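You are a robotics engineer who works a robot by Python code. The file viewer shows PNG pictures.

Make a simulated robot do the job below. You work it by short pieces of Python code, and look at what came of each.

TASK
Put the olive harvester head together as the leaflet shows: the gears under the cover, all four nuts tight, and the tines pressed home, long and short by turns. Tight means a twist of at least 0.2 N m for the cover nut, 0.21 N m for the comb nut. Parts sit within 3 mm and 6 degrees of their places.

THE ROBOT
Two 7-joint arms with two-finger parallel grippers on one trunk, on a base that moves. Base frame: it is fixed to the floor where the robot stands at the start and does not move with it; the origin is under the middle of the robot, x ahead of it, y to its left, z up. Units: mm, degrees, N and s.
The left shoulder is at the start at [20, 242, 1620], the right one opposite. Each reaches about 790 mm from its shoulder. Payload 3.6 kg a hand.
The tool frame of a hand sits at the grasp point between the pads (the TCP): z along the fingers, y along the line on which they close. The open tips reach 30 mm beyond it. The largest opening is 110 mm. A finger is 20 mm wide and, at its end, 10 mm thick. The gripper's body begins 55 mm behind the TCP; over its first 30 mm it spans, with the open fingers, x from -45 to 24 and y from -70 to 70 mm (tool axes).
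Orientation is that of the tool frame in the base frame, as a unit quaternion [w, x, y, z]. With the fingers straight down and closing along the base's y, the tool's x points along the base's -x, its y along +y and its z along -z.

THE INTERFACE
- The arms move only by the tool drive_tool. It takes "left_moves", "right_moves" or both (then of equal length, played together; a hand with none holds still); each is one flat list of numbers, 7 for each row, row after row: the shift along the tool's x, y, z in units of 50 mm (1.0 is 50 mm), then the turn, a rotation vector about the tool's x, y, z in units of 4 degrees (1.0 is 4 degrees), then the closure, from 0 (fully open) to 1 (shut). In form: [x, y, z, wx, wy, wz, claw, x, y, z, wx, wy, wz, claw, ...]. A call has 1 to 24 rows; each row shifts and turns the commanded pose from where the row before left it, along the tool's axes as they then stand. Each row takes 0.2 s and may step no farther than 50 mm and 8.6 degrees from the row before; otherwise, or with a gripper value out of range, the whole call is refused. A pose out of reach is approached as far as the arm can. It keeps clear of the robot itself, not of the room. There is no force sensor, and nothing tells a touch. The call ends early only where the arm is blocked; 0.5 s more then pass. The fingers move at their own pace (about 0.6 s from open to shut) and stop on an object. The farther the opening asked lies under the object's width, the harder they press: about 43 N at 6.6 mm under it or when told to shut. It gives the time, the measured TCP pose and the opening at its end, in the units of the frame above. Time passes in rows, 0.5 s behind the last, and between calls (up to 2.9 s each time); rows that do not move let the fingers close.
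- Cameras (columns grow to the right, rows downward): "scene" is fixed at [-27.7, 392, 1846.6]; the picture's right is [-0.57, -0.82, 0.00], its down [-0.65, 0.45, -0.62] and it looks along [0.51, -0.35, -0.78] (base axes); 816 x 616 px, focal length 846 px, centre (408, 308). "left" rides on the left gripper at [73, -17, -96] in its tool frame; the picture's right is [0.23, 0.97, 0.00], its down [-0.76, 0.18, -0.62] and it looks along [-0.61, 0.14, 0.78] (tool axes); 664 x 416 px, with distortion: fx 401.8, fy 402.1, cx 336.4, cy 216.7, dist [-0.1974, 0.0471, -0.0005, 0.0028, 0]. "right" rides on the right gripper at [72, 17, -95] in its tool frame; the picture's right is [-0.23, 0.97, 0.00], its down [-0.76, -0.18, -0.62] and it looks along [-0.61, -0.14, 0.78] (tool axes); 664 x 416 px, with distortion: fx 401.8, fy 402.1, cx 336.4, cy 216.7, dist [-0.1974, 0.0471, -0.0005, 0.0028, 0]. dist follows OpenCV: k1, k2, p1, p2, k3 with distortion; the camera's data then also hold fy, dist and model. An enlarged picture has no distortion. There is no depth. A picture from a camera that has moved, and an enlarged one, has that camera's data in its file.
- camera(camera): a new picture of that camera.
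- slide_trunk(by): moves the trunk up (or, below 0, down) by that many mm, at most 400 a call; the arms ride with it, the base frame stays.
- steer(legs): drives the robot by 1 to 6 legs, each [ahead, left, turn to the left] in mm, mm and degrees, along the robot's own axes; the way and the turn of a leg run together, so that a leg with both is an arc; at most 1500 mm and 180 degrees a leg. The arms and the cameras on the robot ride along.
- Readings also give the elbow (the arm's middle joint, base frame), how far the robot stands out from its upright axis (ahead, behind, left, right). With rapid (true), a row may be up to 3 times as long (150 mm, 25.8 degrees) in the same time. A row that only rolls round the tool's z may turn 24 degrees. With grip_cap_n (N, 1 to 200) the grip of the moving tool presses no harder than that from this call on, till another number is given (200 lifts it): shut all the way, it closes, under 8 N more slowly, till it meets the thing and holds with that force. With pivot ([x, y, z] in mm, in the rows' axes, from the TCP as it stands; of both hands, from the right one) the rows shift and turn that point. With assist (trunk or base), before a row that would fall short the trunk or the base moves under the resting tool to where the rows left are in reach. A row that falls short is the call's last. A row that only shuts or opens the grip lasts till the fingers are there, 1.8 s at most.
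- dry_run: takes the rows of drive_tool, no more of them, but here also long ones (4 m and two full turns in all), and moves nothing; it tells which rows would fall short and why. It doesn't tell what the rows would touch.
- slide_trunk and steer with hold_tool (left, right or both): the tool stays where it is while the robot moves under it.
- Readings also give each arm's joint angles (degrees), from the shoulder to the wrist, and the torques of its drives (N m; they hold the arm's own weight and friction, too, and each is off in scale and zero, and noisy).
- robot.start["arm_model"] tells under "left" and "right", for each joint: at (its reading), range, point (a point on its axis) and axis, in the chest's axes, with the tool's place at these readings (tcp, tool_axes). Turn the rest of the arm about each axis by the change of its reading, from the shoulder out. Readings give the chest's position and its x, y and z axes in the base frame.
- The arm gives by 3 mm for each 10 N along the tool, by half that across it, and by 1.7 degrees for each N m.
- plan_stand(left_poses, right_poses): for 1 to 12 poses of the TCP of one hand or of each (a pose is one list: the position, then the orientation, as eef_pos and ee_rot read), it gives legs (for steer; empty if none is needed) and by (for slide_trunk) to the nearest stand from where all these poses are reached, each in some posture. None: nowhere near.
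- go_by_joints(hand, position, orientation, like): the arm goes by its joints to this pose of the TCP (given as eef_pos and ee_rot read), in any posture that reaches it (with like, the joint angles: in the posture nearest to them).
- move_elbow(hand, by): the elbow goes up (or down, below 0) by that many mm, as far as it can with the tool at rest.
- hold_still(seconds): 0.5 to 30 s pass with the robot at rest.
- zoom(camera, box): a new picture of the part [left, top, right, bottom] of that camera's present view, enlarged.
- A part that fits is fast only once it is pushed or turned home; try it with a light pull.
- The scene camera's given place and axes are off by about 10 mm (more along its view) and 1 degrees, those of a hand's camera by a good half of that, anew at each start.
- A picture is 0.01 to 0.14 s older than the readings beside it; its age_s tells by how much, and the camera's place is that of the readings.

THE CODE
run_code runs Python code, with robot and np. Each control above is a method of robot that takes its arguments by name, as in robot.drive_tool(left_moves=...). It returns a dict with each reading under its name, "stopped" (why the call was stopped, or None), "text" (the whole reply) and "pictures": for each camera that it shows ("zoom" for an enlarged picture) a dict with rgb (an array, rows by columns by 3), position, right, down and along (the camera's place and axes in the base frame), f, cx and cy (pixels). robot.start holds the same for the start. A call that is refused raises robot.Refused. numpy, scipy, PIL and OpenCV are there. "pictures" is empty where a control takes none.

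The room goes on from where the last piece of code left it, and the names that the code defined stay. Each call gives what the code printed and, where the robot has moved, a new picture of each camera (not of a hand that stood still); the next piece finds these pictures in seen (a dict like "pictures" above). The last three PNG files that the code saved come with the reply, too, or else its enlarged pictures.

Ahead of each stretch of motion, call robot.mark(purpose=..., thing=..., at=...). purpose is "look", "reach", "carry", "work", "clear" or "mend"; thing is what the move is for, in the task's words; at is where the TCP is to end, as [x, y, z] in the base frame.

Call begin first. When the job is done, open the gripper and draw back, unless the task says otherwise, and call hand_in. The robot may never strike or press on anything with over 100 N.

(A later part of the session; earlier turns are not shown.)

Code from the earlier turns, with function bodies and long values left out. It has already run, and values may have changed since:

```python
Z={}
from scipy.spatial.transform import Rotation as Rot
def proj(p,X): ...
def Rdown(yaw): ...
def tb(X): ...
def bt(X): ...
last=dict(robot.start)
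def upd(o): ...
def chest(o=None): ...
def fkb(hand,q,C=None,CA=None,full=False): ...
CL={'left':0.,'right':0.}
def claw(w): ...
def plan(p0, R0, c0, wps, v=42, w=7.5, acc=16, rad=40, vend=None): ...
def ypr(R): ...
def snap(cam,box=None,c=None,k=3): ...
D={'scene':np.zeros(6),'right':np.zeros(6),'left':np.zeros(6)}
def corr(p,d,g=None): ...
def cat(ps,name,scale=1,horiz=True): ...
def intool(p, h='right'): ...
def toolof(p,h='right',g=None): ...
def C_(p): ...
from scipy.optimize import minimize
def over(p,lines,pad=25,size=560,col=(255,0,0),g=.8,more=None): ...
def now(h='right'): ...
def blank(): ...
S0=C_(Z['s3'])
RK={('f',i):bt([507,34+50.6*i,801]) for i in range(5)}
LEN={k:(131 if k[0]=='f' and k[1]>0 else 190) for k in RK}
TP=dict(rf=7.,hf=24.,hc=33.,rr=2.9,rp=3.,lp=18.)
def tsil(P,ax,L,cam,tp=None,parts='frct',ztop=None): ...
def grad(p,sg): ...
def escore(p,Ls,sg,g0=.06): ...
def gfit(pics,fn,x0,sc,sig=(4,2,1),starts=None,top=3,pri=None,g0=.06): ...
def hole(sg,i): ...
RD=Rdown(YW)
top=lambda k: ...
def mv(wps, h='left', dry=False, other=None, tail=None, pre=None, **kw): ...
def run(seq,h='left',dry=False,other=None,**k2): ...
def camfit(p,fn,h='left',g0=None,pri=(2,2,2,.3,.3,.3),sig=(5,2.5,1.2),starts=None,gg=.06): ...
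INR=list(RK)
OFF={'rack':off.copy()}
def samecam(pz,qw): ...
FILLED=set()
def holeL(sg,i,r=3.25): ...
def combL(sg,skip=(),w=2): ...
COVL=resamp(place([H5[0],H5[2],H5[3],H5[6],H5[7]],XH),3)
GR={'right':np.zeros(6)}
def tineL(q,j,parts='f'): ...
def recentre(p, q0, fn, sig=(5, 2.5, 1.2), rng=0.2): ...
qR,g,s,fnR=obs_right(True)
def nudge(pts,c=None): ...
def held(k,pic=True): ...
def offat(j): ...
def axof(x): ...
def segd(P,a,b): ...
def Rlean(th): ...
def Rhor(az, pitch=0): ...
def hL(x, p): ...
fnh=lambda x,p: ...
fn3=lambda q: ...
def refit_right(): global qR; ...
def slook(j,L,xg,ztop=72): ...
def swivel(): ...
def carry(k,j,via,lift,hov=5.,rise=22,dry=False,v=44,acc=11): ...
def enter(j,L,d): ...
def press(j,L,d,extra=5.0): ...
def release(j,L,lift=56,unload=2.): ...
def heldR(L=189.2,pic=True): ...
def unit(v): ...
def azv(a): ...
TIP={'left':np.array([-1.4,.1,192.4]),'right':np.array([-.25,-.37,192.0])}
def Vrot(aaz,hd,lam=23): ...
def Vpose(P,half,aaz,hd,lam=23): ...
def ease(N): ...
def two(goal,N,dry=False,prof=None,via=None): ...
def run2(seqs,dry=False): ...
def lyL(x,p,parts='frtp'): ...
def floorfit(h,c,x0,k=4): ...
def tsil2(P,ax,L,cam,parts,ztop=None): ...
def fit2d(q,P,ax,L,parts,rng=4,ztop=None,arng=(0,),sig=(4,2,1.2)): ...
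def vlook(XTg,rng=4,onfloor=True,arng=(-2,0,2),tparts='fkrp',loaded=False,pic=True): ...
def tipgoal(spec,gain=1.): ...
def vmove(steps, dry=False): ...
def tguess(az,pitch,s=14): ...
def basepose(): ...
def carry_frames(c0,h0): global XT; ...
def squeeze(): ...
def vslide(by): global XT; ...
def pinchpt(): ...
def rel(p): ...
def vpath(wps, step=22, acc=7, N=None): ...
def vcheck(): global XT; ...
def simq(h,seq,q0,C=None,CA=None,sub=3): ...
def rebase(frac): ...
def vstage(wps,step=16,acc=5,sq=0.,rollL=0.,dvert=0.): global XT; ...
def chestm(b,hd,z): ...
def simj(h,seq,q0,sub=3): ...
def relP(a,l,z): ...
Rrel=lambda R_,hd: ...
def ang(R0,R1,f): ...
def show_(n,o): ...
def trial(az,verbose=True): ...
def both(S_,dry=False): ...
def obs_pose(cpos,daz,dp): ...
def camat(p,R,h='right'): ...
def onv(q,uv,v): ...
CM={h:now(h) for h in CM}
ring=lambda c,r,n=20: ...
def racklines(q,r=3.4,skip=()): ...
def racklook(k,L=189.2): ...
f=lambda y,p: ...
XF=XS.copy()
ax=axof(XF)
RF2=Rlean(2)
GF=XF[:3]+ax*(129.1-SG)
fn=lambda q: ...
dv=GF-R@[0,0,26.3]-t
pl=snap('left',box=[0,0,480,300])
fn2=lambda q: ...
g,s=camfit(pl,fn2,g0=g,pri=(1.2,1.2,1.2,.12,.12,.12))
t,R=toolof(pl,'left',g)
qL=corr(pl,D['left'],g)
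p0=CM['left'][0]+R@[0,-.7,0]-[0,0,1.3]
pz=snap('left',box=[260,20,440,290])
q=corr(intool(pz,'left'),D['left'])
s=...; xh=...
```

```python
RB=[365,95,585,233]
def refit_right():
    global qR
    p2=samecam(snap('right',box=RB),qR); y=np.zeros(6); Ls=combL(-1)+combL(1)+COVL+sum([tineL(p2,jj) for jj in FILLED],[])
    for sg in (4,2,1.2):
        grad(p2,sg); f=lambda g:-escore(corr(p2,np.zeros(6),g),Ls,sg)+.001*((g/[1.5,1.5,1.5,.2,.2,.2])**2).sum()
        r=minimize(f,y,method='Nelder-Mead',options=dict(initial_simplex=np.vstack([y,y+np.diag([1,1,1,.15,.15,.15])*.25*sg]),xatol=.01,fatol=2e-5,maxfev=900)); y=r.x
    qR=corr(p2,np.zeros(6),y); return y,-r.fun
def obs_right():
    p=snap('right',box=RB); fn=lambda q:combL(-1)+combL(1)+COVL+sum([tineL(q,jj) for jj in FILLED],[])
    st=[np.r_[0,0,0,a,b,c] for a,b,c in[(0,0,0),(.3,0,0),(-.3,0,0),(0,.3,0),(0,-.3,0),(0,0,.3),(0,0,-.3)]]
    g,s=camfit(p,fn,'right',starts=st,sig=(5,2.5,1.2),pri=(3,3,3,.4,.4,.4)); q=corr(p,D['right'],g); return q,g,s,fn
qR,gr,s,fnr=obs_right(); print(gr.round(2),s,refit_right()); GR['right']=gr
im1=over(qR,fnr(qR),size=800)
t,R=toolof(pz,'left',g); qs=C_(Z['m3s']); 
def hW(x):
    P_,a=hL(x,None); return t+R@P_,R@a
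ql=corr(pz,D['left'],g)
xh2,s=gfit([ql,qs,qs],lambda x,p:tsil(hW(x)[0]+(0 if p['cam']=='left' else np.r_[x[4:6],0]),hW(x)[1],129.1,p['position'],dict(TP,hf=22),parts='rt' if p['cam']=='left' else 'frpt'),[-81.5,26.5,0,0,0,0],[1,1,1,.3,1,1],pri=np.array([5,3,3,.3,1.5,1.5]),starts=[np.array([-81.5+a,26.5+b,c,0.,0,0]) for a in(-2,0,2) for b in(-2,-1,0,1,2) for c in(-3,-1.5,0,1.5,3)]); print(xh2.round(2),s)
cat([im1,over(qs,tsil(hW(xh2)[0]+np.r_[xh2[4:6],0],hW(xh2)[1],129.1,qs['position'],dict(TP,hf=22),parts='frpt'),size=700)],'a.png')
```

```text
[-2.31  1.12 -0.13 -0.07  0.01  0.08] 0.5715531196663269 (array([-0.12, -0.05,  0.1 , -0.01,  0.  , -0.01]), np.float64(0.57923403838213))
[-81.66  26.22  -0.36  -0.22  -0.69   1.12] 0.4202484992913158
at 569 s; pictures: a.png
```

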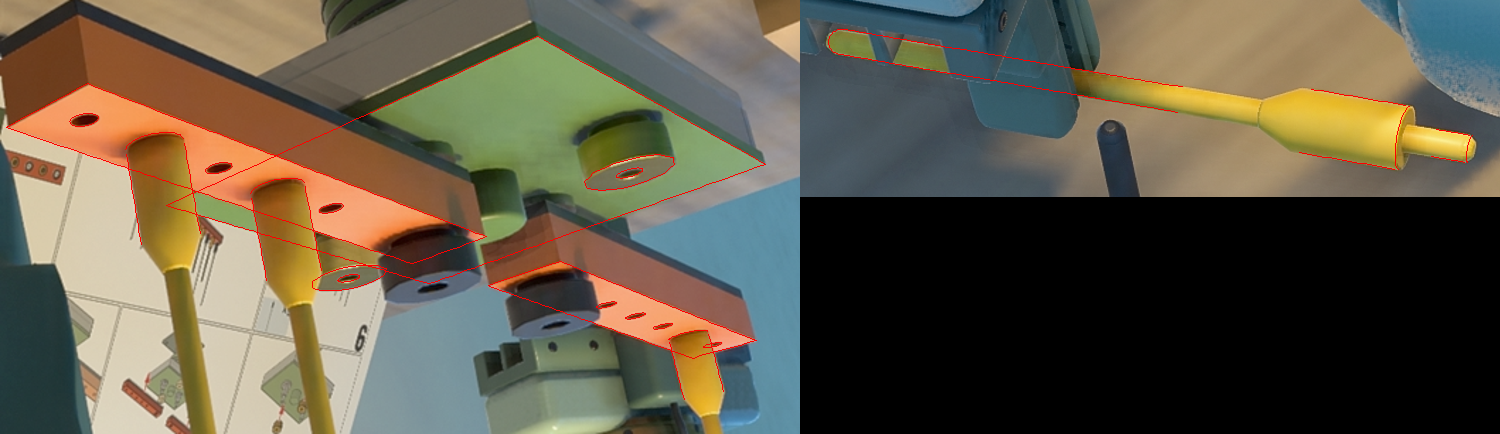

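```python
def obstacles(skip=()):
    O={}
    for k in INR:
        if k not in skip: O[k]=np.linspace(RK[k],top(k),25)
    for j in FILLED:
        if j not in skip: O[j]=np.linspace(hole(*j),hole(*j)+[0,0,129.1 if j[1]%2==0 else 189.2],25)
    G=lambda u,v,z:np.array([bt([a,b,c]) for a in np.linspace(*u,max(2,int((u[1]-u[0])/8))) for b in np.linspace(*v,max(2,int((v[1]-v[0])/8))) for c in z])
    O['combs']=G((602,630),(-448,-33),(917,938)); O['cover']=G((553,674),(-320,-160),(912,)); O['nuts']=np.vstack([G((600,630),(-215,-185),(955,)),G((600,630),(-296,-266),(955,))]); O['rack']=G((483,585),(8,260),(801,))
    return O
def handpts(h='left',w=5):
    sy=-1 if h=='left' else 1; hw=w/2+14
    P_=[[x,y,z] for x in(-10,0,10) for y in(-hw,-w/2,w/2,hw) for z in np.linspace(-55,30,9)]+[[x,y,z] for x in(-24,0,24) for y in np.linspace(-70,70,13) for z in(-55,-85,-110)]+[[-48,y,z] for y in(-20,0,20) for z in(-70,-100)]+[[x,sy*17+y,z] for x in(58,92) for y in(-18,18) for z in(-80,-115)]+[[45*np.cos(a),45*np.sin(a),z] for a in np.linspace(0,6.28,12) for z in(-135,-165,-190,-225)]
    return np.array(P_,float)
from scipy.spatial import cKDTree
def clear(seq,load=None,h='left',skip=(),off=0,nend=0,w=5):
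    O={k:cKDTree(v) for k,v in obstacles(skip).items()}; HPt=handpts(h,w); res={}
    dense=[]
    for (a,A,_),(b,B_,_) in zip(seq[:-1],seq[1:]): dense+=[(a+(b-a)*f+off,ang(A,B_,f)) for f in(0,.25,.5,.75)]
    for nm,P_,dn in(('hand',HPt,dense),('load',load,dense[:len(dense)-4*nend])):
        if P_ is None: continue
        W_=np.vstack([p+P_@R.T for p,R in dn]); r={k:T_.query(W_)[0].min() for k,T_ in O.items()}
        print('  ',nm,{k:int(v) for k,v in sorted(r.items(),key=lambda kv:kv[1])[:5]})
IN=np.array([-81.7,-.1,26.7]); j=(1,2); HG=hole(*j); RH=Rhor(15,0); LD=np.linspace(IN-[14.5,0,0],IN+[129,0,0],20)
pH=HG+[0,0,14.5+7]-RH@IN-bt([2,-1,.5]); p0=CM['left'][0]; print(tb(pH))
W1=[(p0+bt([8,28,70]),RF2,1),(p0+bt([0,28,240]),RF2,1),(bt([550,-45,1125]),ang(RF2,RH,.72),1),(pH+bt([-28,-4,62]),RH,1),(pH+[0,0,28],RH,1),(pH,RH,1)]
seq=plan(p0,RF2,1,W1,v=30,w=6,acc=9,vend=8,rad=35); print(len(seq)); clear([(p0,RF2,1)]+seq,LD,off=bt([2,-1,.5]),nend=4)
o=simj('left',[(a,b,*chest()) for a,b,c in seq],last['left_joint angles'])
for (p_,R_,c),r in list(zip(seq,o))[::3]+[(seq[-1],o[-1])]: print(tb(p_).round(),'peg',tb(p_+R_@LD[0]).round(),'wrist',tb(p_-190*R_[:,2]).round(),r.round().astype(int).tolist())
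mv(W1,dry=True,v=30,w=6,acc=9,vend=8,rad=35); blank()
```

```text
[ 588.05 -130.97 1040.94]
30
   hand {'combs': 30, (1, 4): 35, ('b', 1): 64, ('b', 2): 77, 'nuts': 77}
   load {'combs': 36, 'rack': 43, (1, 4): 44, 'nuts': 78, ('b', 1): 88}
[680.  30. 857.] peg [597. -20. 834.] wrist [ 686.   34. 1047.] [21, 38, -7, 62, 71, -101, -117, 404, 16, 1108, 0]
[686.  53. 920.] peg [603.   2. 897.] wrist [ 692.   56. 1110.] [21, 43, -3, 70, 80, -113, -111, 403, 39, 1127, 0]
[ 683.   56. 1007.] peg [601.   6. 984.] wrist [ 689.   60. 1197.] [22, 51, -2, 81, 97, -130, -95, 403, 68, 1156, 0]
[ 676.   53. 1085.] peg [ 593.    3. 1061.] wrist [ 679.   55. 1275.] [25, 60, -5, 90, 115, -139, -81, 403, 99, 1202, 0]
[ 644.   29. 1100.] peg [ 570.  -14. 1048.] wrist [ 595.   10. 1283.] [2, 58, 14, 115, 99, -129, -81, 345, 110, 1177, 0]
[ 610.    2. 1109.] peg [ 553.  -30. 1034.] wrist [ 512.  -34. 1268.] [-10, 45, 24, 136, 76, -125, -87, 289, 82, 1124, 0]
[ 576.  -24. 1118.] peg [ 541.  -44. 1027.] wrist [ 437.  -73. 1238.] [-18, 36, 24, 141, 49, -104, -104, 243, 53, 1096, 39]
[ 552.  -59. 1121.] peg [ 543.  -67. 1022.] wrist [ 384. -113. 1192.] [-34, 14, 12, 141, -19, -50, -114, 126, -38, 1076, 49]
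[ 558. -119. 1107.] peg [ 577. -115. 1009.] wrist [ 376. -170. 1121.] [-35, 0, 0, 141, -53, -37, -111, 99, -114, 1070, 8]
[ 588. -131. 1058.] peg [ 614. -124.  962.] wrist [ 404. -180. 1058.] [-30, -4, 2, 129, -72, -27, -98, 118, -139, 1057, 0]
[ 588. -131. 1041.] peg [ 614. -124.  945.] wrist [ 405. -180. 1041.] [-30, -5, 2, 125, -80, -26, -90, 118, -143, 1057, 0]
30 rows: left hand would fall short: row 15, 16, 17, 18, 19, 20, 21, 22, 23, 24 (row 15: joint 4 at its end (1 is at the shoulder); short by 21.0 mm and 8.0 degrees; another posture of the arm reaches the last pose; with assist the robot looks for a place from which the rows are in reach)
at 569 s; pictures: scene, a.png
```

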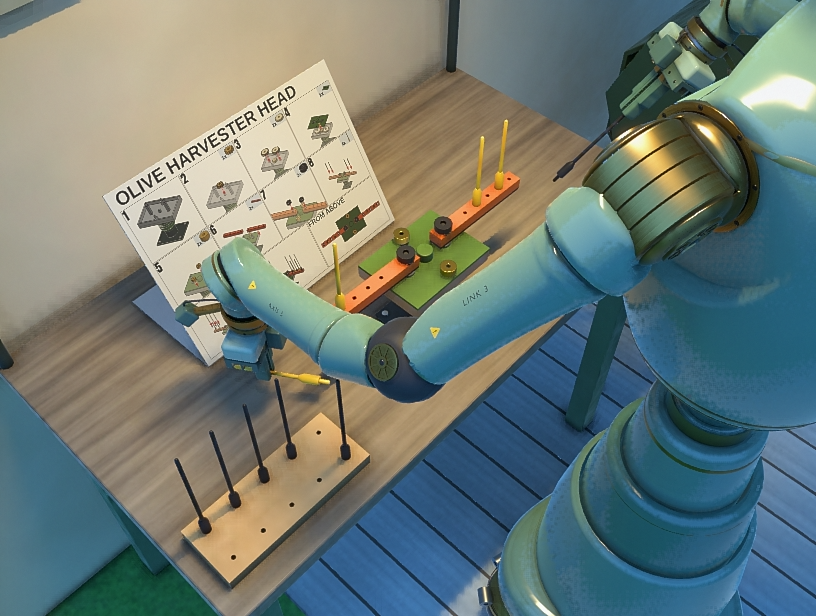

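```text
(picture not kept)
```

```python
p0=CM['left'][0]; C,CA=chest(); CH=chestm(basepose()[0],0,C[2]+125)
Wa=[(p0+bt([6,28,45]),RF2,1),(p0+bt([4,28,85]),RF2,1)]; sa=plan(p0,RF2,1,Wa,v=28,acc=8,vend=9); print(len(sa)); clear([(p0,RF2,1)]+sa+[(sa[-1][0]+[0,0,z],RF2,1) for z in(40,80,125)],LD,off=bt([2,-1,.5]))
qa=simj('left',[(a,b,C,CA) for a,b,c in sa],last['left_joint angles'])[-1,:7]; p1=sa[-1][0]+[0,0,125]
for az in(15,5):
    RH=Rhor(az,0); pH=HG+[0,0,14.5+7]-RH@IN-bt([2,-1,.5])
    W1=[(p1+bt([-10,0,35]),RF2,1),(bt([555,-45,1112]),ang(RF2,RH,.72),1),(pH+bt([-26,-4,55]),RH,1),(pH+[0,0,26],RH,1),(pH,RH,1)]
    seq=plan(p1,RF2,1,W1,v=30,w=6,acc=9,vend=8,rad=35); print(len(seq)); clear([(p1,RF2,1)]+seq,LD,off=bt([2,-1,.5]),nend=4)
    o=simj('left',[(a,b,*CH) for a,b,c in seq],qa)
    for (p_,R_,c),r in list(zip(seq,o))[::3]+[(seq[-1],o[-1])]: print(tb(p_).round(),'peg',tb(p_+R_@LD[0]).round(),'wrist',tb(p_-190*R_[:,2]).round(),r.round().astype(int).tolist())
    pts=fkb('left',o[-1,:7],*CH,True)[2]; print('scene line to arm',[round(min(segd(x,S0['position'],HG+[0,0,20]) for x in np.linspace(pts[a],pts[b],12))) for a,b in((1,3),(3,5))])
```

```text
7
   hand {'combs': 30, ('b', 1): 64, (1, 4): 70, ('b', 2): 74, 'rack': 81}
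   load {'combs': 37, 'rack': 43, (1, 4): 79, ('b', 1): 88, ('f', 0): 99}
23
   hand {(1, 4): 35, 'nuts': 77, 'cover': 86, 'combs': 93, ('b', 1): 115}
   load {(1, 4): 39, 'combs': 61, 'nuts': 76, ('f', 0): 89, 'cover': 93}
[ 682.   56. 1067.] peg [ 599.    6. 1044.] wrist [ 688.   60. 1257.] [18, 45, -2, 74, 85, -118, -107, 398, 52, 1258, 0]
[ 661.   45. 1098.] peg [ 580.   -2. 1063.] wrist [ 645.   39. 1287.] [6, 49, 3, 92, 85, -116, -100, 359, 76, 1260, 0]
[ 630.   19. 1102.] peg [ 561.  -20. 1041.] wrist [ 563.   -6. 1278.] [-12, 45, 11, 114, 64, -102, -100, 288, 77, 1241, 0]
[ 600.   -7. 1106.] peg [ 549.  -35. 1025.] wrist [ 487.  -48. 1253.] [-25, 37, 12, 127, 35, -85, -102, 219, 58, 1227, 0]
[ 569.  -33. 1110.] peg [ 542.  -49. 1015.] wrist [ 420.  -83. 1216.] [-36, 28, 7, 132, 0, -65, -101, 153, 28, 1225, 0]
[ 557.  -76. 1106.] peg [ 556.  -80. 1007.] wrist [ 383. -129. 1161.] [-38, 14, 0, 127, -45, -45, -91, 114, -35, 1208, 0]
[ 565. -131. 1093.] peg [ 591. -124.  996.] wrist [ 382. -181. 1093.] [-32, 6, -6, 111, -95, -43, -57, 125, -86, 1186, 0]
[ 588. -131. 1046.] peg [ 614. -124.  949.] wrist [ 405. -180. 1046.] [-25, 8, -8, 98, -99, -47, -46, 161, -87, 1171, 0]
[ 588. -131. 1041.] peg [ 614. -124.  945.] wrist [ 405. -180. 1041.] [-25, 8, -8, 96, -99, -48, -45, 163, -86, 1170, 0]
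scene line to arm [265, 187]
23
   hand {(1, 4): 35, 'nuts': 87, 'cover': 88, 'combs': 94, ('f', 0): 102}
   load {(1, 4): 39, 'combs': 61, 'nuts': 77, ('f', 0): 87, 'cover': 94}
[ 682.   56. 1067.] peg [ 599.    6. 1044.] wrist [ 687.   60. 1257.] [18, 45, -2, 74, 85, -118, -107, 398, 52, 1258, 0]
[ 661.   45. 1098.] peg [ 580.   -2. 1063.] wrist [ 643.   41. 1287.] [6, 49, 4, 92, 85, -116, -101, 357, 76, 1260, 0]
[ 630.   19. 1102.] peg [ 560.  -18. 1041.] wrist [ 560.    1. 1278.] [-13, 44, 13, 114, 65, -100, -105, 283, 75, 1239, 0]
[ 600.   -7. 1106.] peg [ 548.  -33. 1025.] wrist [ 482.  -34. 1253.] [-27, 34, 16, 127, 38, -80, -112, 207, 52, 1224, 0]
[ 570.  -33. 1110.] peg [ 541.  -49. 1016.] wrist [ 414.  -62. 1215.] [-38, 23, 14, 132, 7, -54, -118, 135, 13, 1223, 0]
[ 557.  -74. 1107.] peg [ 556.  -80. 1007.] wrist [ 377. -100. 1161.] [-40, 5, 11, 126, -30, -23, -121, 93, -74, 1208, 0]
[ 564. -127. 1093.] peg [ 591. -124.  997.] wrist [ 375. -143. 1093.] [-34, -8, 11, 112, 8, 17, -196, 103, -152, 1192, 0]
[ 587. -126. 1046.] peg [ 614. -124.  949.] wrist [ 398. -143. 1046.] [-27, -6, 12, 99, 5, 24, -196, 138, -148, 1173, 0]
[ 587. -126. 1041.] peg [ 614. -124.  945.] wrist [ 398. -143. 1041.] [-27, -6, 12, 97, 4, 25, -196, 140, -148, 1172, 0]
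scene line to arm [285, 171]
at 569 s; pictures: none, as the robot has not moved
```

```python
RH=Rhor(20,0); pH=HG+[0,0,14.5+7]-RH@IN-bt([2,-1,.5])
robot.mark(purpose='carry',thing='dropped short tine',at=[*map(float,HG-RH@IN)])
run(sa)
o=upd(robot.slide_trunk(by=125,hold_tool='right')); print(o['stopped'],[l for l in o['text'].split('\n') if any(k_ in l for k_ in('short','reach','stop'))],tb(chest()[0]),last['left_grip_width'])
CM={h:now(h) for h in CM}; p1,R1=CM['left']; print(tb(p1),ypr(R1))
W1=[(p1+bt([-10,0,35]),RF2,1),(bt([555,-45,1112]),ang(RF2,RH,.72),1),(pH+bt([-26,-4,55]),RH,1),(pH+[0,0,26],RH,1),(pH,RH,1)]
seq=plan(p1,R1,1,W1,v=30,w=6,acc=9,vend=8,rad=35); clear([(p1,R1,1)]+seq,LD,off=bt([2,-1,.5]),nend=4)
if last['left_grip_width']>3 and abs(p1[2]-1061)<8 and mv(W1,dry=True,v=30,w=6,acc=9,vend=8,rad=35):
    run(seq); print(tb(last['left_elbow']))
    qR,gr,s,fnr=obs_right(); print(gr.round(2),s)
    t,R=now('left'); xg=t+R@IN; print('guess',tb(xg-HG))
    d=slook(j,129.1,xg)
```

```text
7 rows t=570.7 cmd [683.5  56.2 936.2] read-cmd [ 0.5  0.8 -0.3] [-0.25 -0.15  0.37] w 4.2 q [20, 45, -4, 72, 83, -115, -109]
None [] [ 180.91 -377.77 1464.5 ] 4.2
[ 684.73   55.98 1061.17] [-136.93   -1.49   -1.04]
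   hand {(1, 4): 35, 'nuts': 73, 'cover': 85, 'combs': 89, ('b', 1): 115}
   load {(1, 4): 39, 'combs': 61, 'nuts': 76, ('f', 0): 90, 'cover': 93}
23 rows: every row is in reach
23 rows t=578.0 cmd [ 588.8 -133.2 1040.9] read-cmd [ 1.1 -0.7  1.9] [ 0.41 -0.41  0.4 ] w 4.4 q [-9, 30, -41, 93, -54, -89, -39]
[ 253.47   -2.76 1184.4 ]
[-1.7   0.7   0.1  -0.01 -0.06  0.02] 0.5691871817404629
guess [-1.43  0.05 22.68]
Rcam 0.58 [0.6 0.2] [-0.   0.3] tilt [0.03 0.36] 0.42 TIP-HOLE [-0.69 -0.64  5.52] gap 20.02
at 578 s; pictures: scene, left, a.png
```

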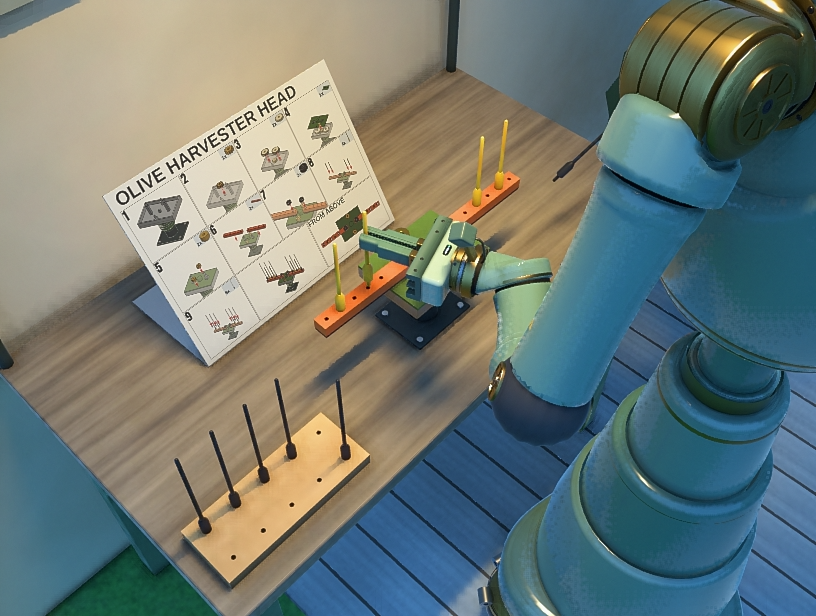

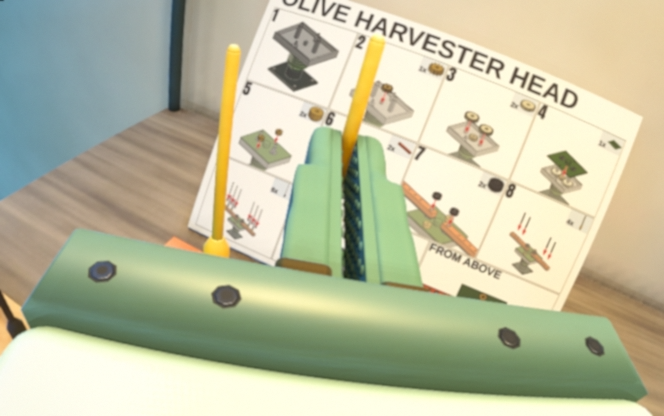

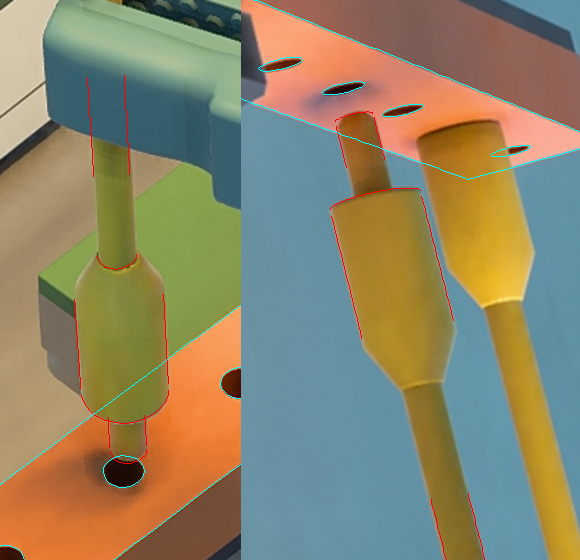

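```python
e=-d*[.95,.95,0]; hh=d[2]
nudge([e+[0,0,-hh*.3],e+[0,0,-hh*.75],e+[0,0,-hh-1.5],e+[0,0,-hh-3.5],e+[0,0,-hh-5]]); print(last['left_joint torques'])
d=slook(j,129.1,HG+[0,0,9.8])
```

```text
5 rows t=579.3 cmd [ 589.4 -132.6 1030.4] read-cmd [ 1.3 -0.5  1.4] [ 0.42 -0.42  0.42] w 4.4 q [-9, 29, -42, 90, -56, -89, -37]
[0.9, 1.3, 2.01, 2.86, -0.08, -0.4, -0.17]
Rcam 0.57 [0.9 0.4] [0.  0.6] tilt [-0.44 -0.14] 0.45 TIP-HOLE [ 0.12  0.09 -4.65] gap 9.85
at 579 s; pictures: scene, left, a.png
```

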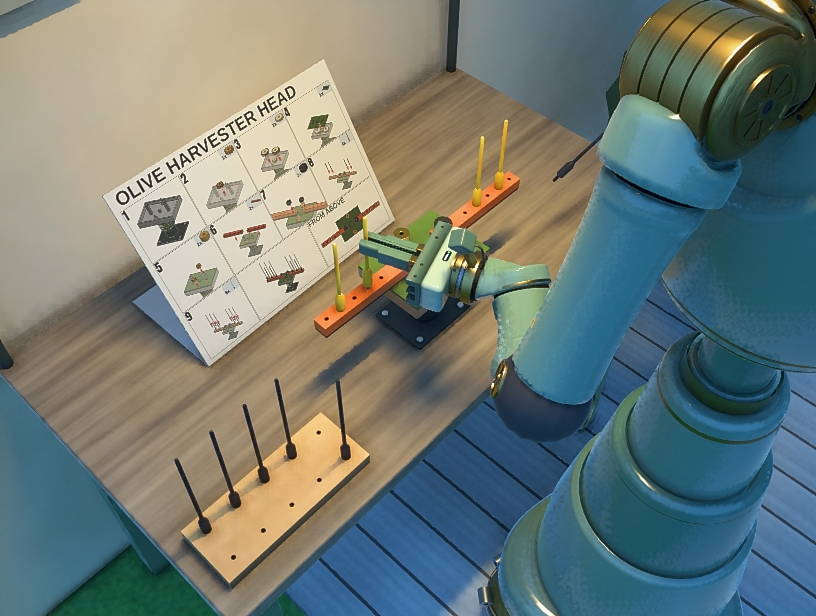

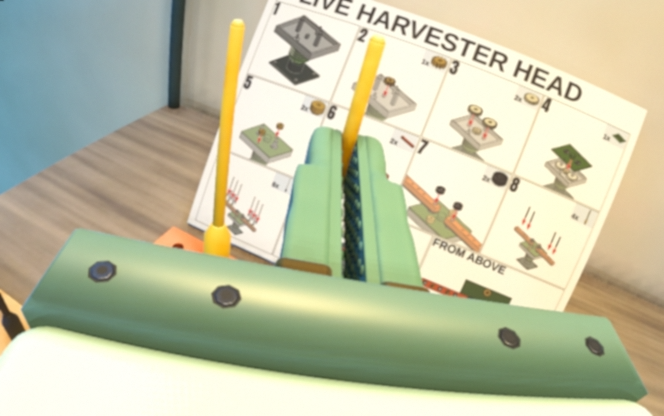

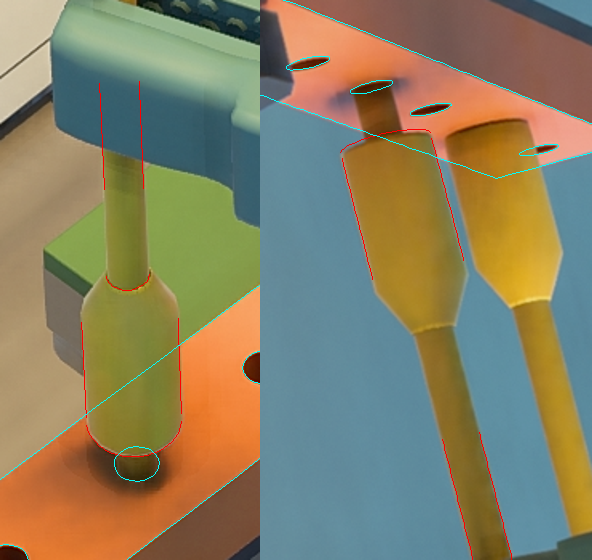

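```python
robot.mark(purpose='work',thing='short tine',at=[*map(float,HG-RH@IN)])
gap=d[2]+14.5
nudge([[0,0,-3.5],[0,0,-7],[0,0,-gap-.3],[0,0,-gap-2],[0,0,-gap-3]]); print(last['left_joint torques'])
d=slook(j,129.1,HG+[0,0,.3])
```

```text
5 rows t=580.4 cmd [ 589.4 -132.6 1017.6] read-cmd [ 0.1 -2.2  4.7] [ 0.41 -0.41  0.41] w 4.4 q [-8, 28, -42, 87, -57, -88, -35]
[0.08, 1.97, 1.01, 0.86, 1.64, 0.74, -0.13]
Rcam 0.55 [0.9 0.4] [-0.1  1.2] tilt [-0.49 -0.42] 0.47 TIP-HOLE [  0.12   0.05 -14.5 ] gap 0.0
at 580 s; pictures: scene, left, a.png
```

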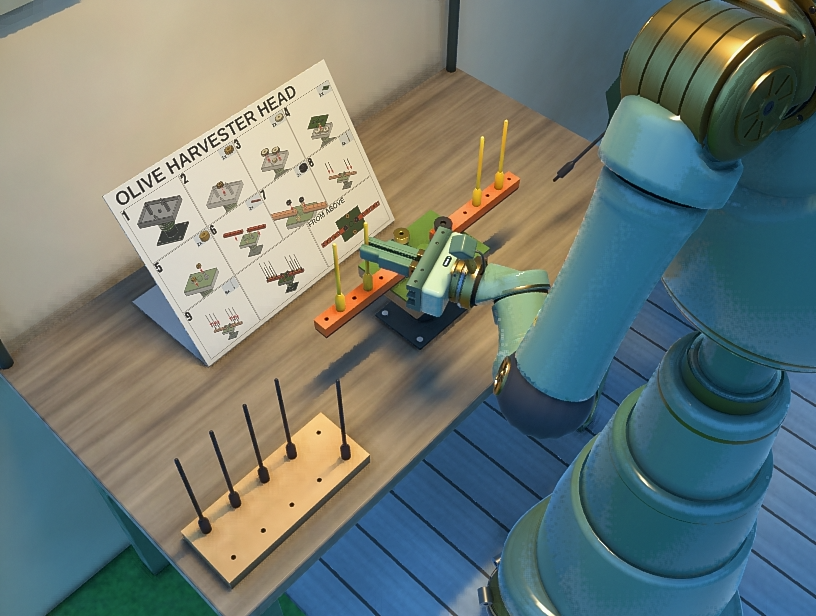

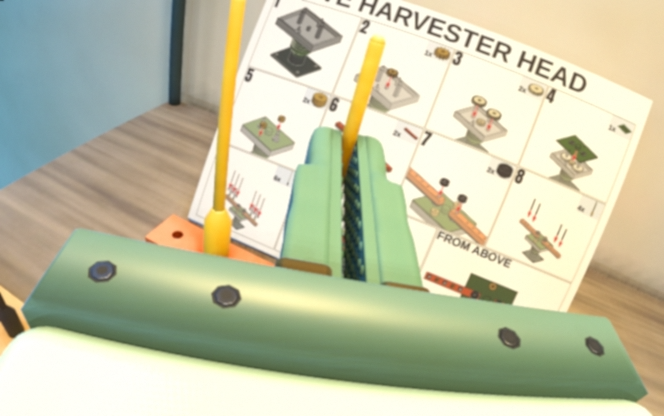

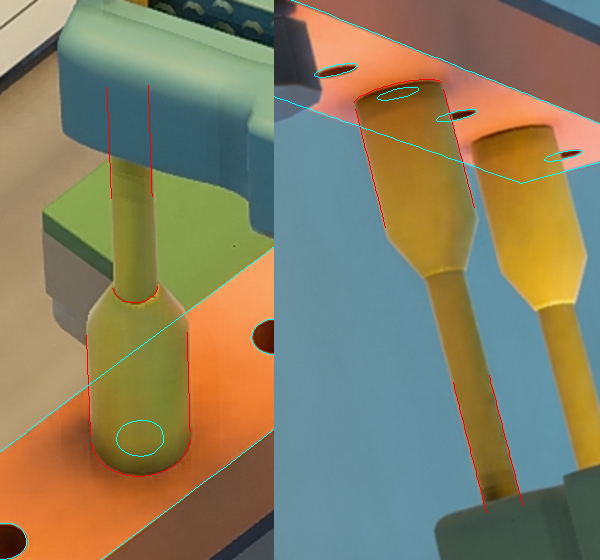

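```python
nudge([[0,0,2.5],[0,0,4.3],[0,0,5.4]]); print(last['left_joint torques'])
d=slook(j,129.1,HG+[0,0,.3])
```

```text
3 rows t=581.1 cmd [ 589.4 -132.6 1023. ] read-cmd [ 1.3 -0.8 -0.6] [ 0.31 -0.31  0.31] w 4.4 q [-8, 28, -42, 88, -56, -88, -36]
[1.6, 2.61, 3.26, 3.83, -0.93, -1.05, -0.14]
Rcam 0.54 [1.  0.5] [0.2 0.7] tilt [-0.36 -0.01] 0.47 TIP-HOLE [  0.1    0.03 -14.58] gap -0.08
at 581 s; pictures: scene, left, a.png
```

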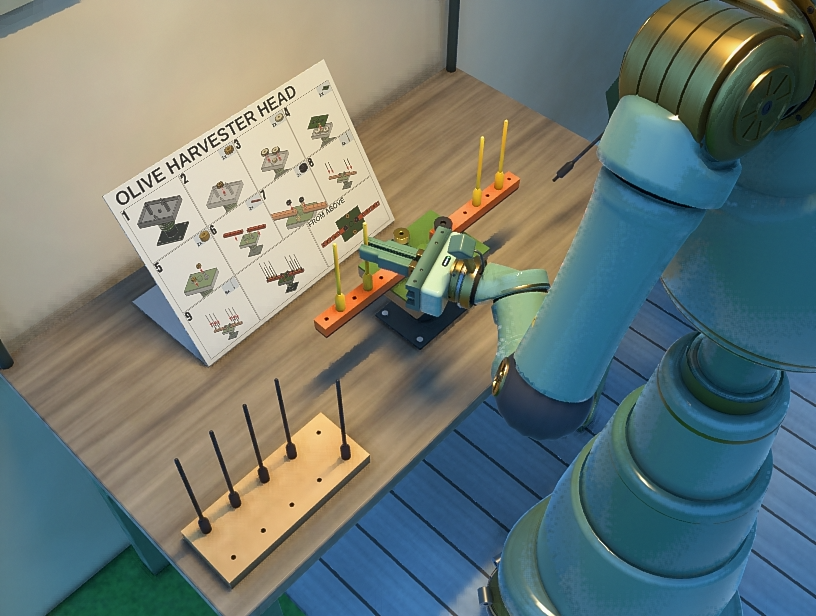

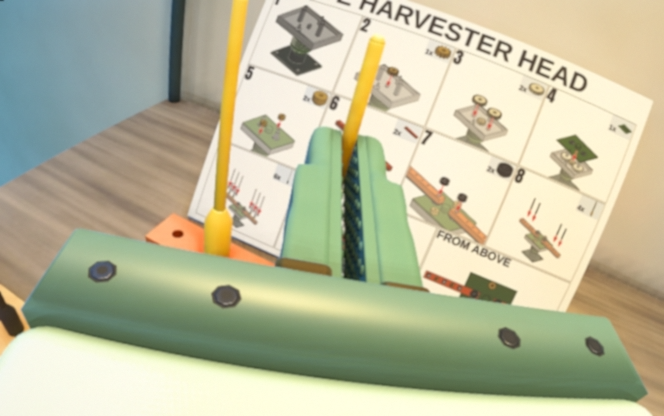

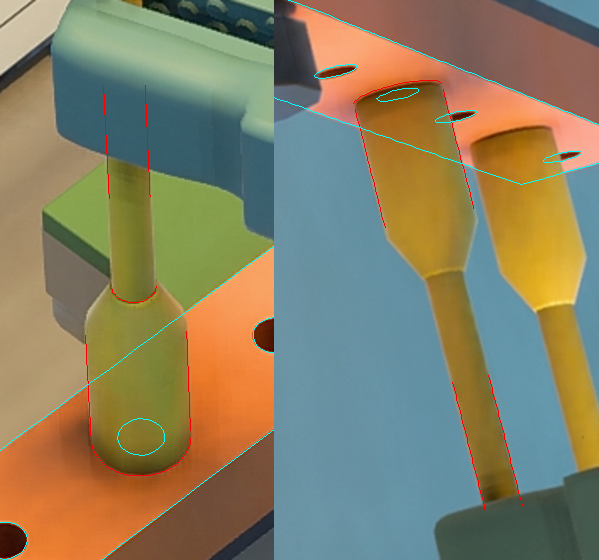

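```python
FILLED.add((1,2)); ZT=-12.
xr_=heldR(pic=False); INRt=np.r_[xr_[:2],189.2+ZT+.3]
p0,R0=CM['left']; c=claw(24); b=p0-[0,0,2.2]
pre=[(b,R0,c),(b-5*R0[:,2],R0,c)]
k=('f',0); pg=top(k)+[0,0,ZT]-OFF['rack']
W2=[(b-42*R0[:,2]+[0,0,14],R0,c),(bt([520,-75,1105]),ang(R0,RD,.4),c),(pg+[0,0,135],RD,c),(pg+[0,0,75],RD,c)]
SL=pre+plan(*pre[-1],W2,v=44,w=8.3,acc=14,vend=12,rad=30); print(len(SL),np.degrees(Rot.from_matrix(R0.T@RD).magnitude()))
clear(SL[3:],w=24)
o=simj('left',[(a,b_,*chest()) for a,b_,c_ in SL],last['left_joint angles']); print(o[::4].round().astype(int).tolist(),o[-1].round())
RDr=Rdown(55); j=(-1,5); HG=hole(*j); offR=bt([-1.5,1.2,0]); pr0,Rr0=CM['right']
ph=HG+[0,0,14.5+6]-RDr@INRt-offR
WR=[(ph+bt([-30,-75,28]),ang(Rr0,RDr,.7),1),(ph+[0,0,30],RDr,1),(ph,RDr,1)]
SR=plan(pr0,Rr0,1,WR,v=20,w=4.5,acc=7,vend=7,rad=30); print(len(SR)); LDl=np.linspace([0,0,30],[0,0,192.],20)
clear([(pr0,Rr0,1)]+SR,LDl,h='right',off=offR,nend=4)
print([tb(p+R@TIP['right']).round().tolist() for p,R,c_ in SR[::2]])
o=simj('right',[(a,b_,*chest()) for a,b_,c_ in SR],last['right_joint angles']); print(o[-1].round())
both({'left':SL,'right':SR},dry=True); blank()
```

```text
in right hand [ 0.15 -0.28 -0.02 -0.02] 0.58
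24 137.28489469245093
   hand {(1, 2): 32, ('f', 0): 35, (1, 4): 54, ('b', 1): 59, 'nuts': 72}
[[-8, 28, -42, 88, -57, -88, -35, 256, -12, 1180, 0], [-16, 27, -40, 99, -54, -94, -37, 220, -9, 1183, 0], [-24, 19, -22, 120, -33, -99, -40, 173, -34, 1181, 0], [-22, 4, 1, 132, -6, -108, -46, 165, -103, 1165, 0], [-3, -11, 32, 132, 21, -130, -49, 247, -191, 1153, 0], [28, -12, 68, 120, 33, -155, -44, 392, -213, 1192, 0]] [  18.  -11.   63.  113.   35. -142.  -44.  346. -197. 1169.    0.]
17
   hand {(-1, 4): 40, (-1, 2): 70, 'combs': 168, 'nuts': 192, 'cover': 216}
   load {'combs': 35, (-1, 4): 41, (-1, 2): 93, 'cover': 142, 'nuts': 154}
[[585.0, -515.0, 898.0], [591.0, -508.0, 910.0], [598.0, -501.0, 927.0], [604.0, -493.0, 945.0], [608.0, -486.0, 965.0], [612.0, -470.0, 974.0], [614.0, -447.0, 973.0], [615.0, -435.0, 958.0], [615.0, -435.0, 944.0]]
[  51.   -3.  -57.   73.   88. -132.   51.  403. -626. 1276.    0.]
['every row is in reach']
at 581 s; pictures: scene, a.png
```

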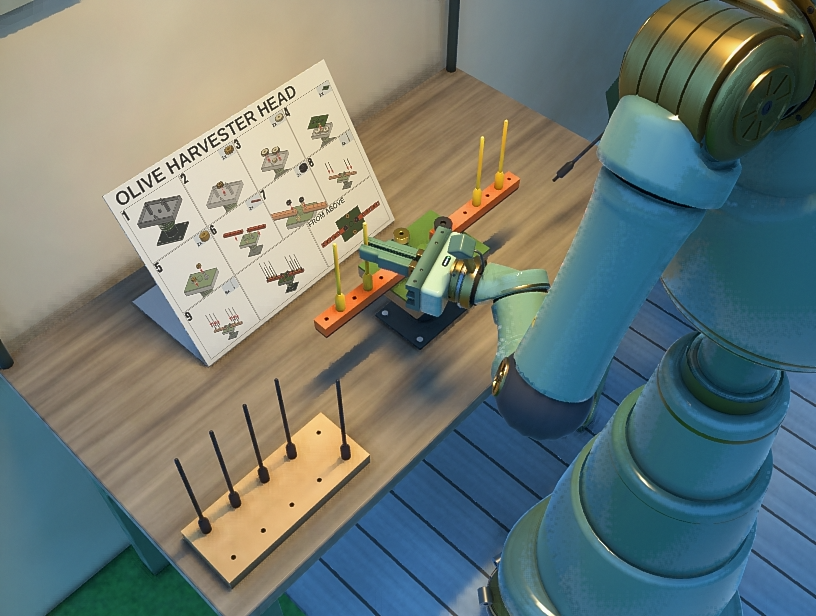

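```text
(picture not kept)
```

```python
SL[0]=(p0,R0,c); SL[1]=(p0-5*R0[:,2],R0,c)
robot.mark(purpose='clear',thing='short tine',at=[*map(float,SL[5][0])])
SR2=[(pr0,Rr0,1)]*3+SR
robot.mark(purpose='carry',thing='long tine',at=[*map(float,HG+[0,0,177.5])])
both({'left':SL,'right':SR2})
def rlook(j,L=189.2):
    HG=hole(*j); pw=snap('right',box=[250,0,570,200]); fnW=lambda q:combL(-1,skip=[j])+COVL+sum([tineL(q,jj,'frt') for jj in FILLED if jj[0]==j[0]],[])
    g,sL=camfit(pw,fnW,'right',starts=[np.r_[a,b,0,0,0,0.] for a,b in((0,0),(2,2),(2,-2),(-2,2),(-2,-2))]); qW=corr(pw,D['right'],g); t,R=toolof(pw,'right',g); xg=t+R@INRt
    zo=samecam(snap('right',c=(345,55),k=4),qW); zo,yo,_=recentre(zo,qW,lambda q:combL(j[0],skip=[j])+sum([tineL(q,jj,'frt') for jj in FILLED if jj[0]==j[0]],[]),sig=(2,1.2),rng=.03)
    zs=C_(snap('scene',c=proj(S0,HG+[0,0,20]),k=6)); zs,ys,_=recentre(zs,zs,lambda q:combL(j[0],skip=[] if xg[2]-HG[2]>20 else [j])+sum([tineL(q,jj,'fr') for jj in FILLED if jj[0]==j[0]],[]),sig=(2,1.2),rng=.03)
    up=xg[2]-HG[2]>14; fT=lambda x,p:tsil(x[:3],[np.radians(x[3]),np.radians(x[4]),1],L,p['position'],dict(TP,hf=22) if p['cam']=='scene' else TP,parts='frc'+('p' if up and p['cam']=='scene' else ''),ztop=95)
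    x0=np.r_[xg,0,0]; x,s=gfit([zo,zs],fT,x0,[1,1,1.5,.5,.5],pri=np.array([3,3,3,.7,.7]),starts=[x0+[a,b,c,0,0] for a in(-2,-1,0,1,2) for b in(-2,-1,0,1,2) for c in(-2,0,2)]); tip=x[:3]-14.5*np.array([np.radians(x[3]),np.radians(x[4]),1])
    print('own',g.round(1),round(sL,2),tb(xg-HG).round(2),'yaw,tilt',ypr(R),'act-cmd',tb(t-CM['right'][0]),yo.round(1),ys.round(1)); print('tilt',tb([x[3],x[4],0])[:2],round(s,2),'TIP-HOLE',tb(tip-HG),'gap',round(x[2]-HG[2],2),'in tool',R.T@(x[:3]-t))
    cat([over(q,fT(x,q)+[holeL(*j)],size=560,more=combL(j[0]),pad=70,g=.8) for q in(zo,zs)],'a.png'); return tip-HG
print(tb(last['left_elbow'])); d=rlook(j)
```

```text
['every row is in reach']
left cmd [ 504.5   34.2 1052.6] read-cmd [-0.7 -0.9  0.1] w 24.1 q [-19, 28, 26, 113, 81, -130, 7] elbow [ 219.   24. 1201.]
right cmd [ 614.8 -434.7 1135.7] read-cmd [ 0.4 -0.2  0.2] w 4.2 q [51, -3, -58, 73, 88, -130, 51] elbow [ 404. -629. 1281.]
t 587.5 extra 1.3
[ 219.25   23.84 1200.8 ]
own [ 0.   0.8 -0.4  0.  -0.   0.2] 0.54 [ 1.72 -1.03 20.36] yaw,tilt [54.92  0.08 -0.01] act-cmd [-0.02  0.19 -0.14] [0.6 0.4] [ 0.9 -0.3]
tilt [0.02 0.2 ] 0.55 TIP-HOLE [ 1.26 -1.64  7.93] gap 22.43 in tool [  0.86  -0.38 175.43]
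at 588 s; pictures: scene, right, left, a.png
```

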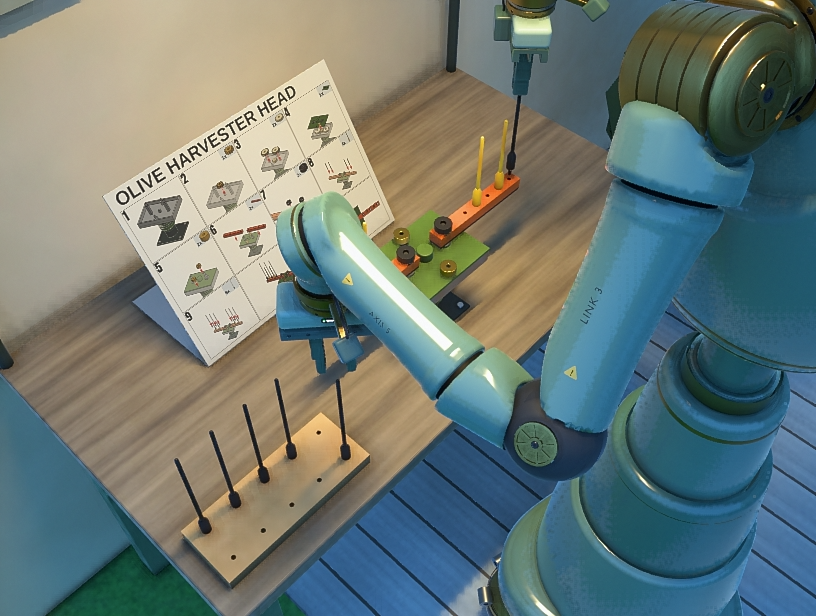

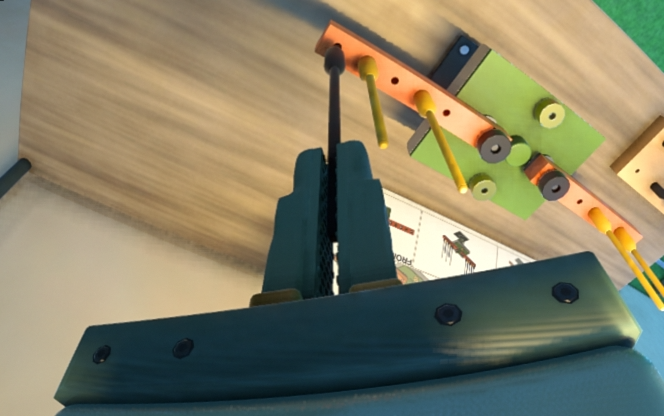

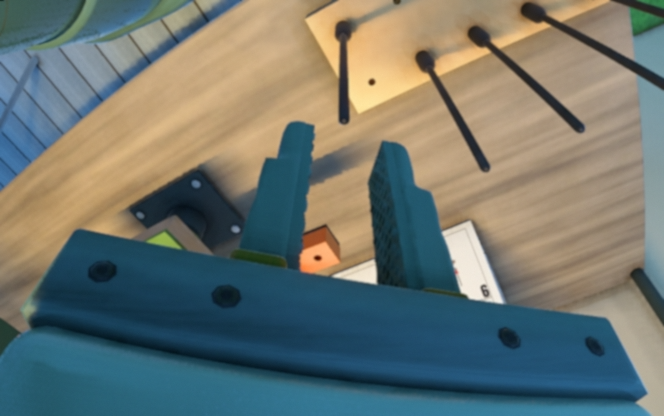

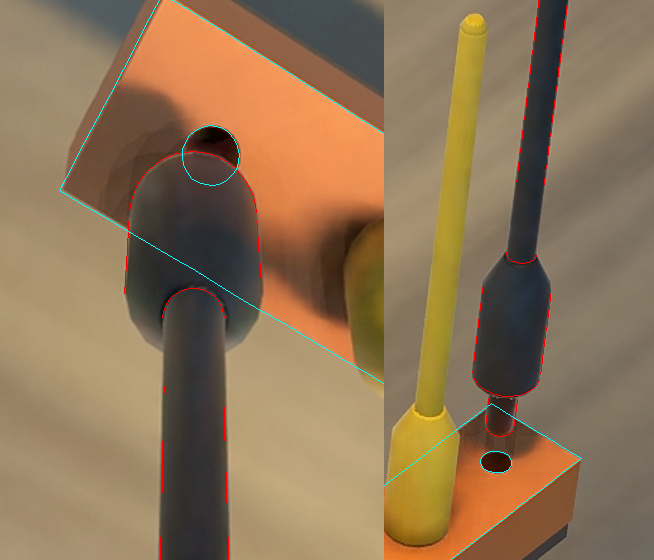

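```python
INRt=np.array([.86,-.38,175.4])
def nudgeR(pts,c=None):
    p0,R0=CM['right']; return run([(p0+np.array(d_,float),R0,CL['right'] if c is None else c) for d_ in pts],h='right')
e=-d*[.95,.95,0]; hh=d[2]
nudgeR([e*.8+[0,0,-2],e+[0,0,-hh*.6],e+[0,0,-hh+.8],e+[0,0,-hh-1.5],e+[0,0,-hh-3.8],e+[0,0,-hh-5.3]]); print(last['right_joint torques'])
d=rlook(j)
```

```text
6 rows t=589.1 cmd [ 613.6 -433.1 1122.5] read-cmd [-0.1 -0.2  1. ] [-0.15  0.02 -0.03] w 4.2 q [50, -3, -59, 72, 86, -128, 49]
[14.65, -5.62, 3.25, 3.81, -0.17, 0.02, -0.07]
own [-0.3  0.7  0.4 -0.1  0.   0.1] 0.5 [-0.29 -0.17 10.66] yaw,tilt [54.92 -0.01 -0.15] act-cmd [-0.1   0.49  1.28] [0.7 0.2] [0.9 0. ]
tilt [-0.02  0.2 ] 0.57 TIP-HOLE [-0.19 -0.07 -4.31] gap 10.19 in tool [  0.68  -0.34 175.87]
at 589 s; pictures: scene, right, a.png
```

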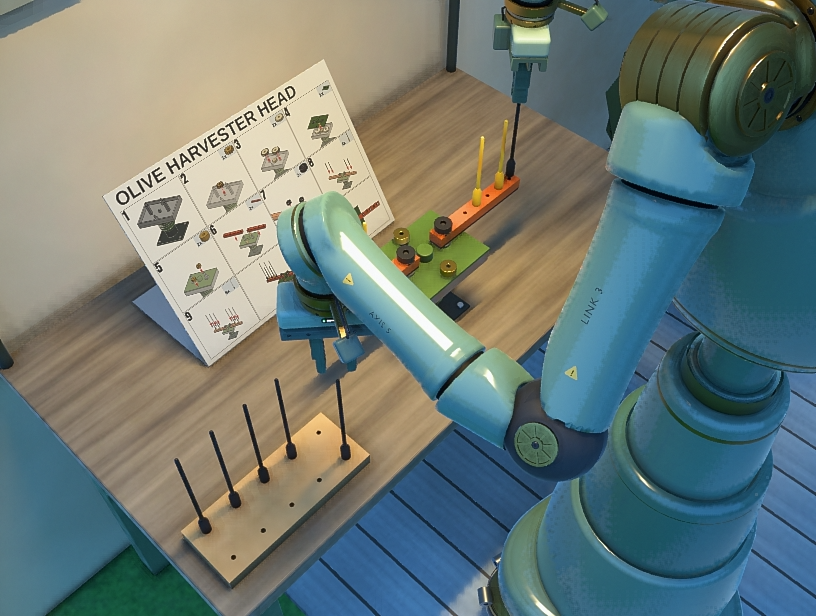

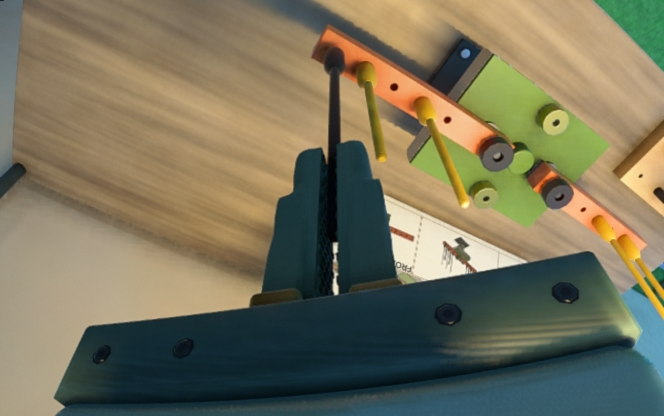

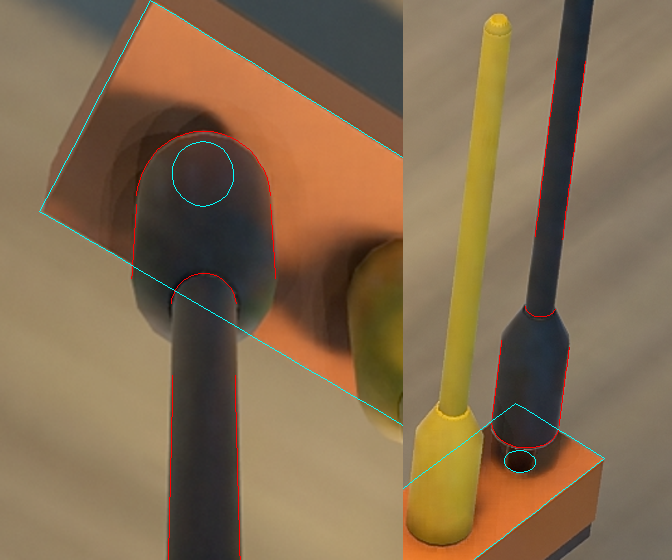

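```python
gap=d[2]+14.5; extra=5.; D_=gap+extra
robot.mark(purpose='work',thing='long tine',at=[*map(float,HG+[0,0,176])])
nudgeR([[0,0,-3.5],[0,0,-7],[0,0,-gap],[0,0,-gap-extra*.6],[0,0,-D_],[0,0,-D_],[0,0,-D_+4],[0,0,-gap+1.5],[0,0,-gap+3.2]]); print(last['right_joint torques'])
d=rlook(j)
```

```text
9 rows t=591.2 cmd [ 613.6 -433.1 1115.5] read-cmd [-0.3 -1.5 -1. ] [-0.2   0.05  0.01] w 4.2 q [50, -3, -59, 71, 84, -126, 47]
[17.05, -6.63, 4.47, 5.37, 0.02, -0.19, -0.07]
own [-1.3  1.3 -0.2  0.1 -0.1  0.1] 0.47 [-0.41 -0.24  0.95] yaw,tilt [54.85  0.12  0.05] act-cmd [-0.61 -0.19 -1.43] [0.6 0.4] [ 0.4 -0.7]
tilt [-0.15 -0.  ] 0.57 TIP-HOLE [ -0.17  -0.07 -14.33] gap 0.17 in tool [  0.6   -0.39 176.19]
at 591 s; pictures: scene, right, a.png
```

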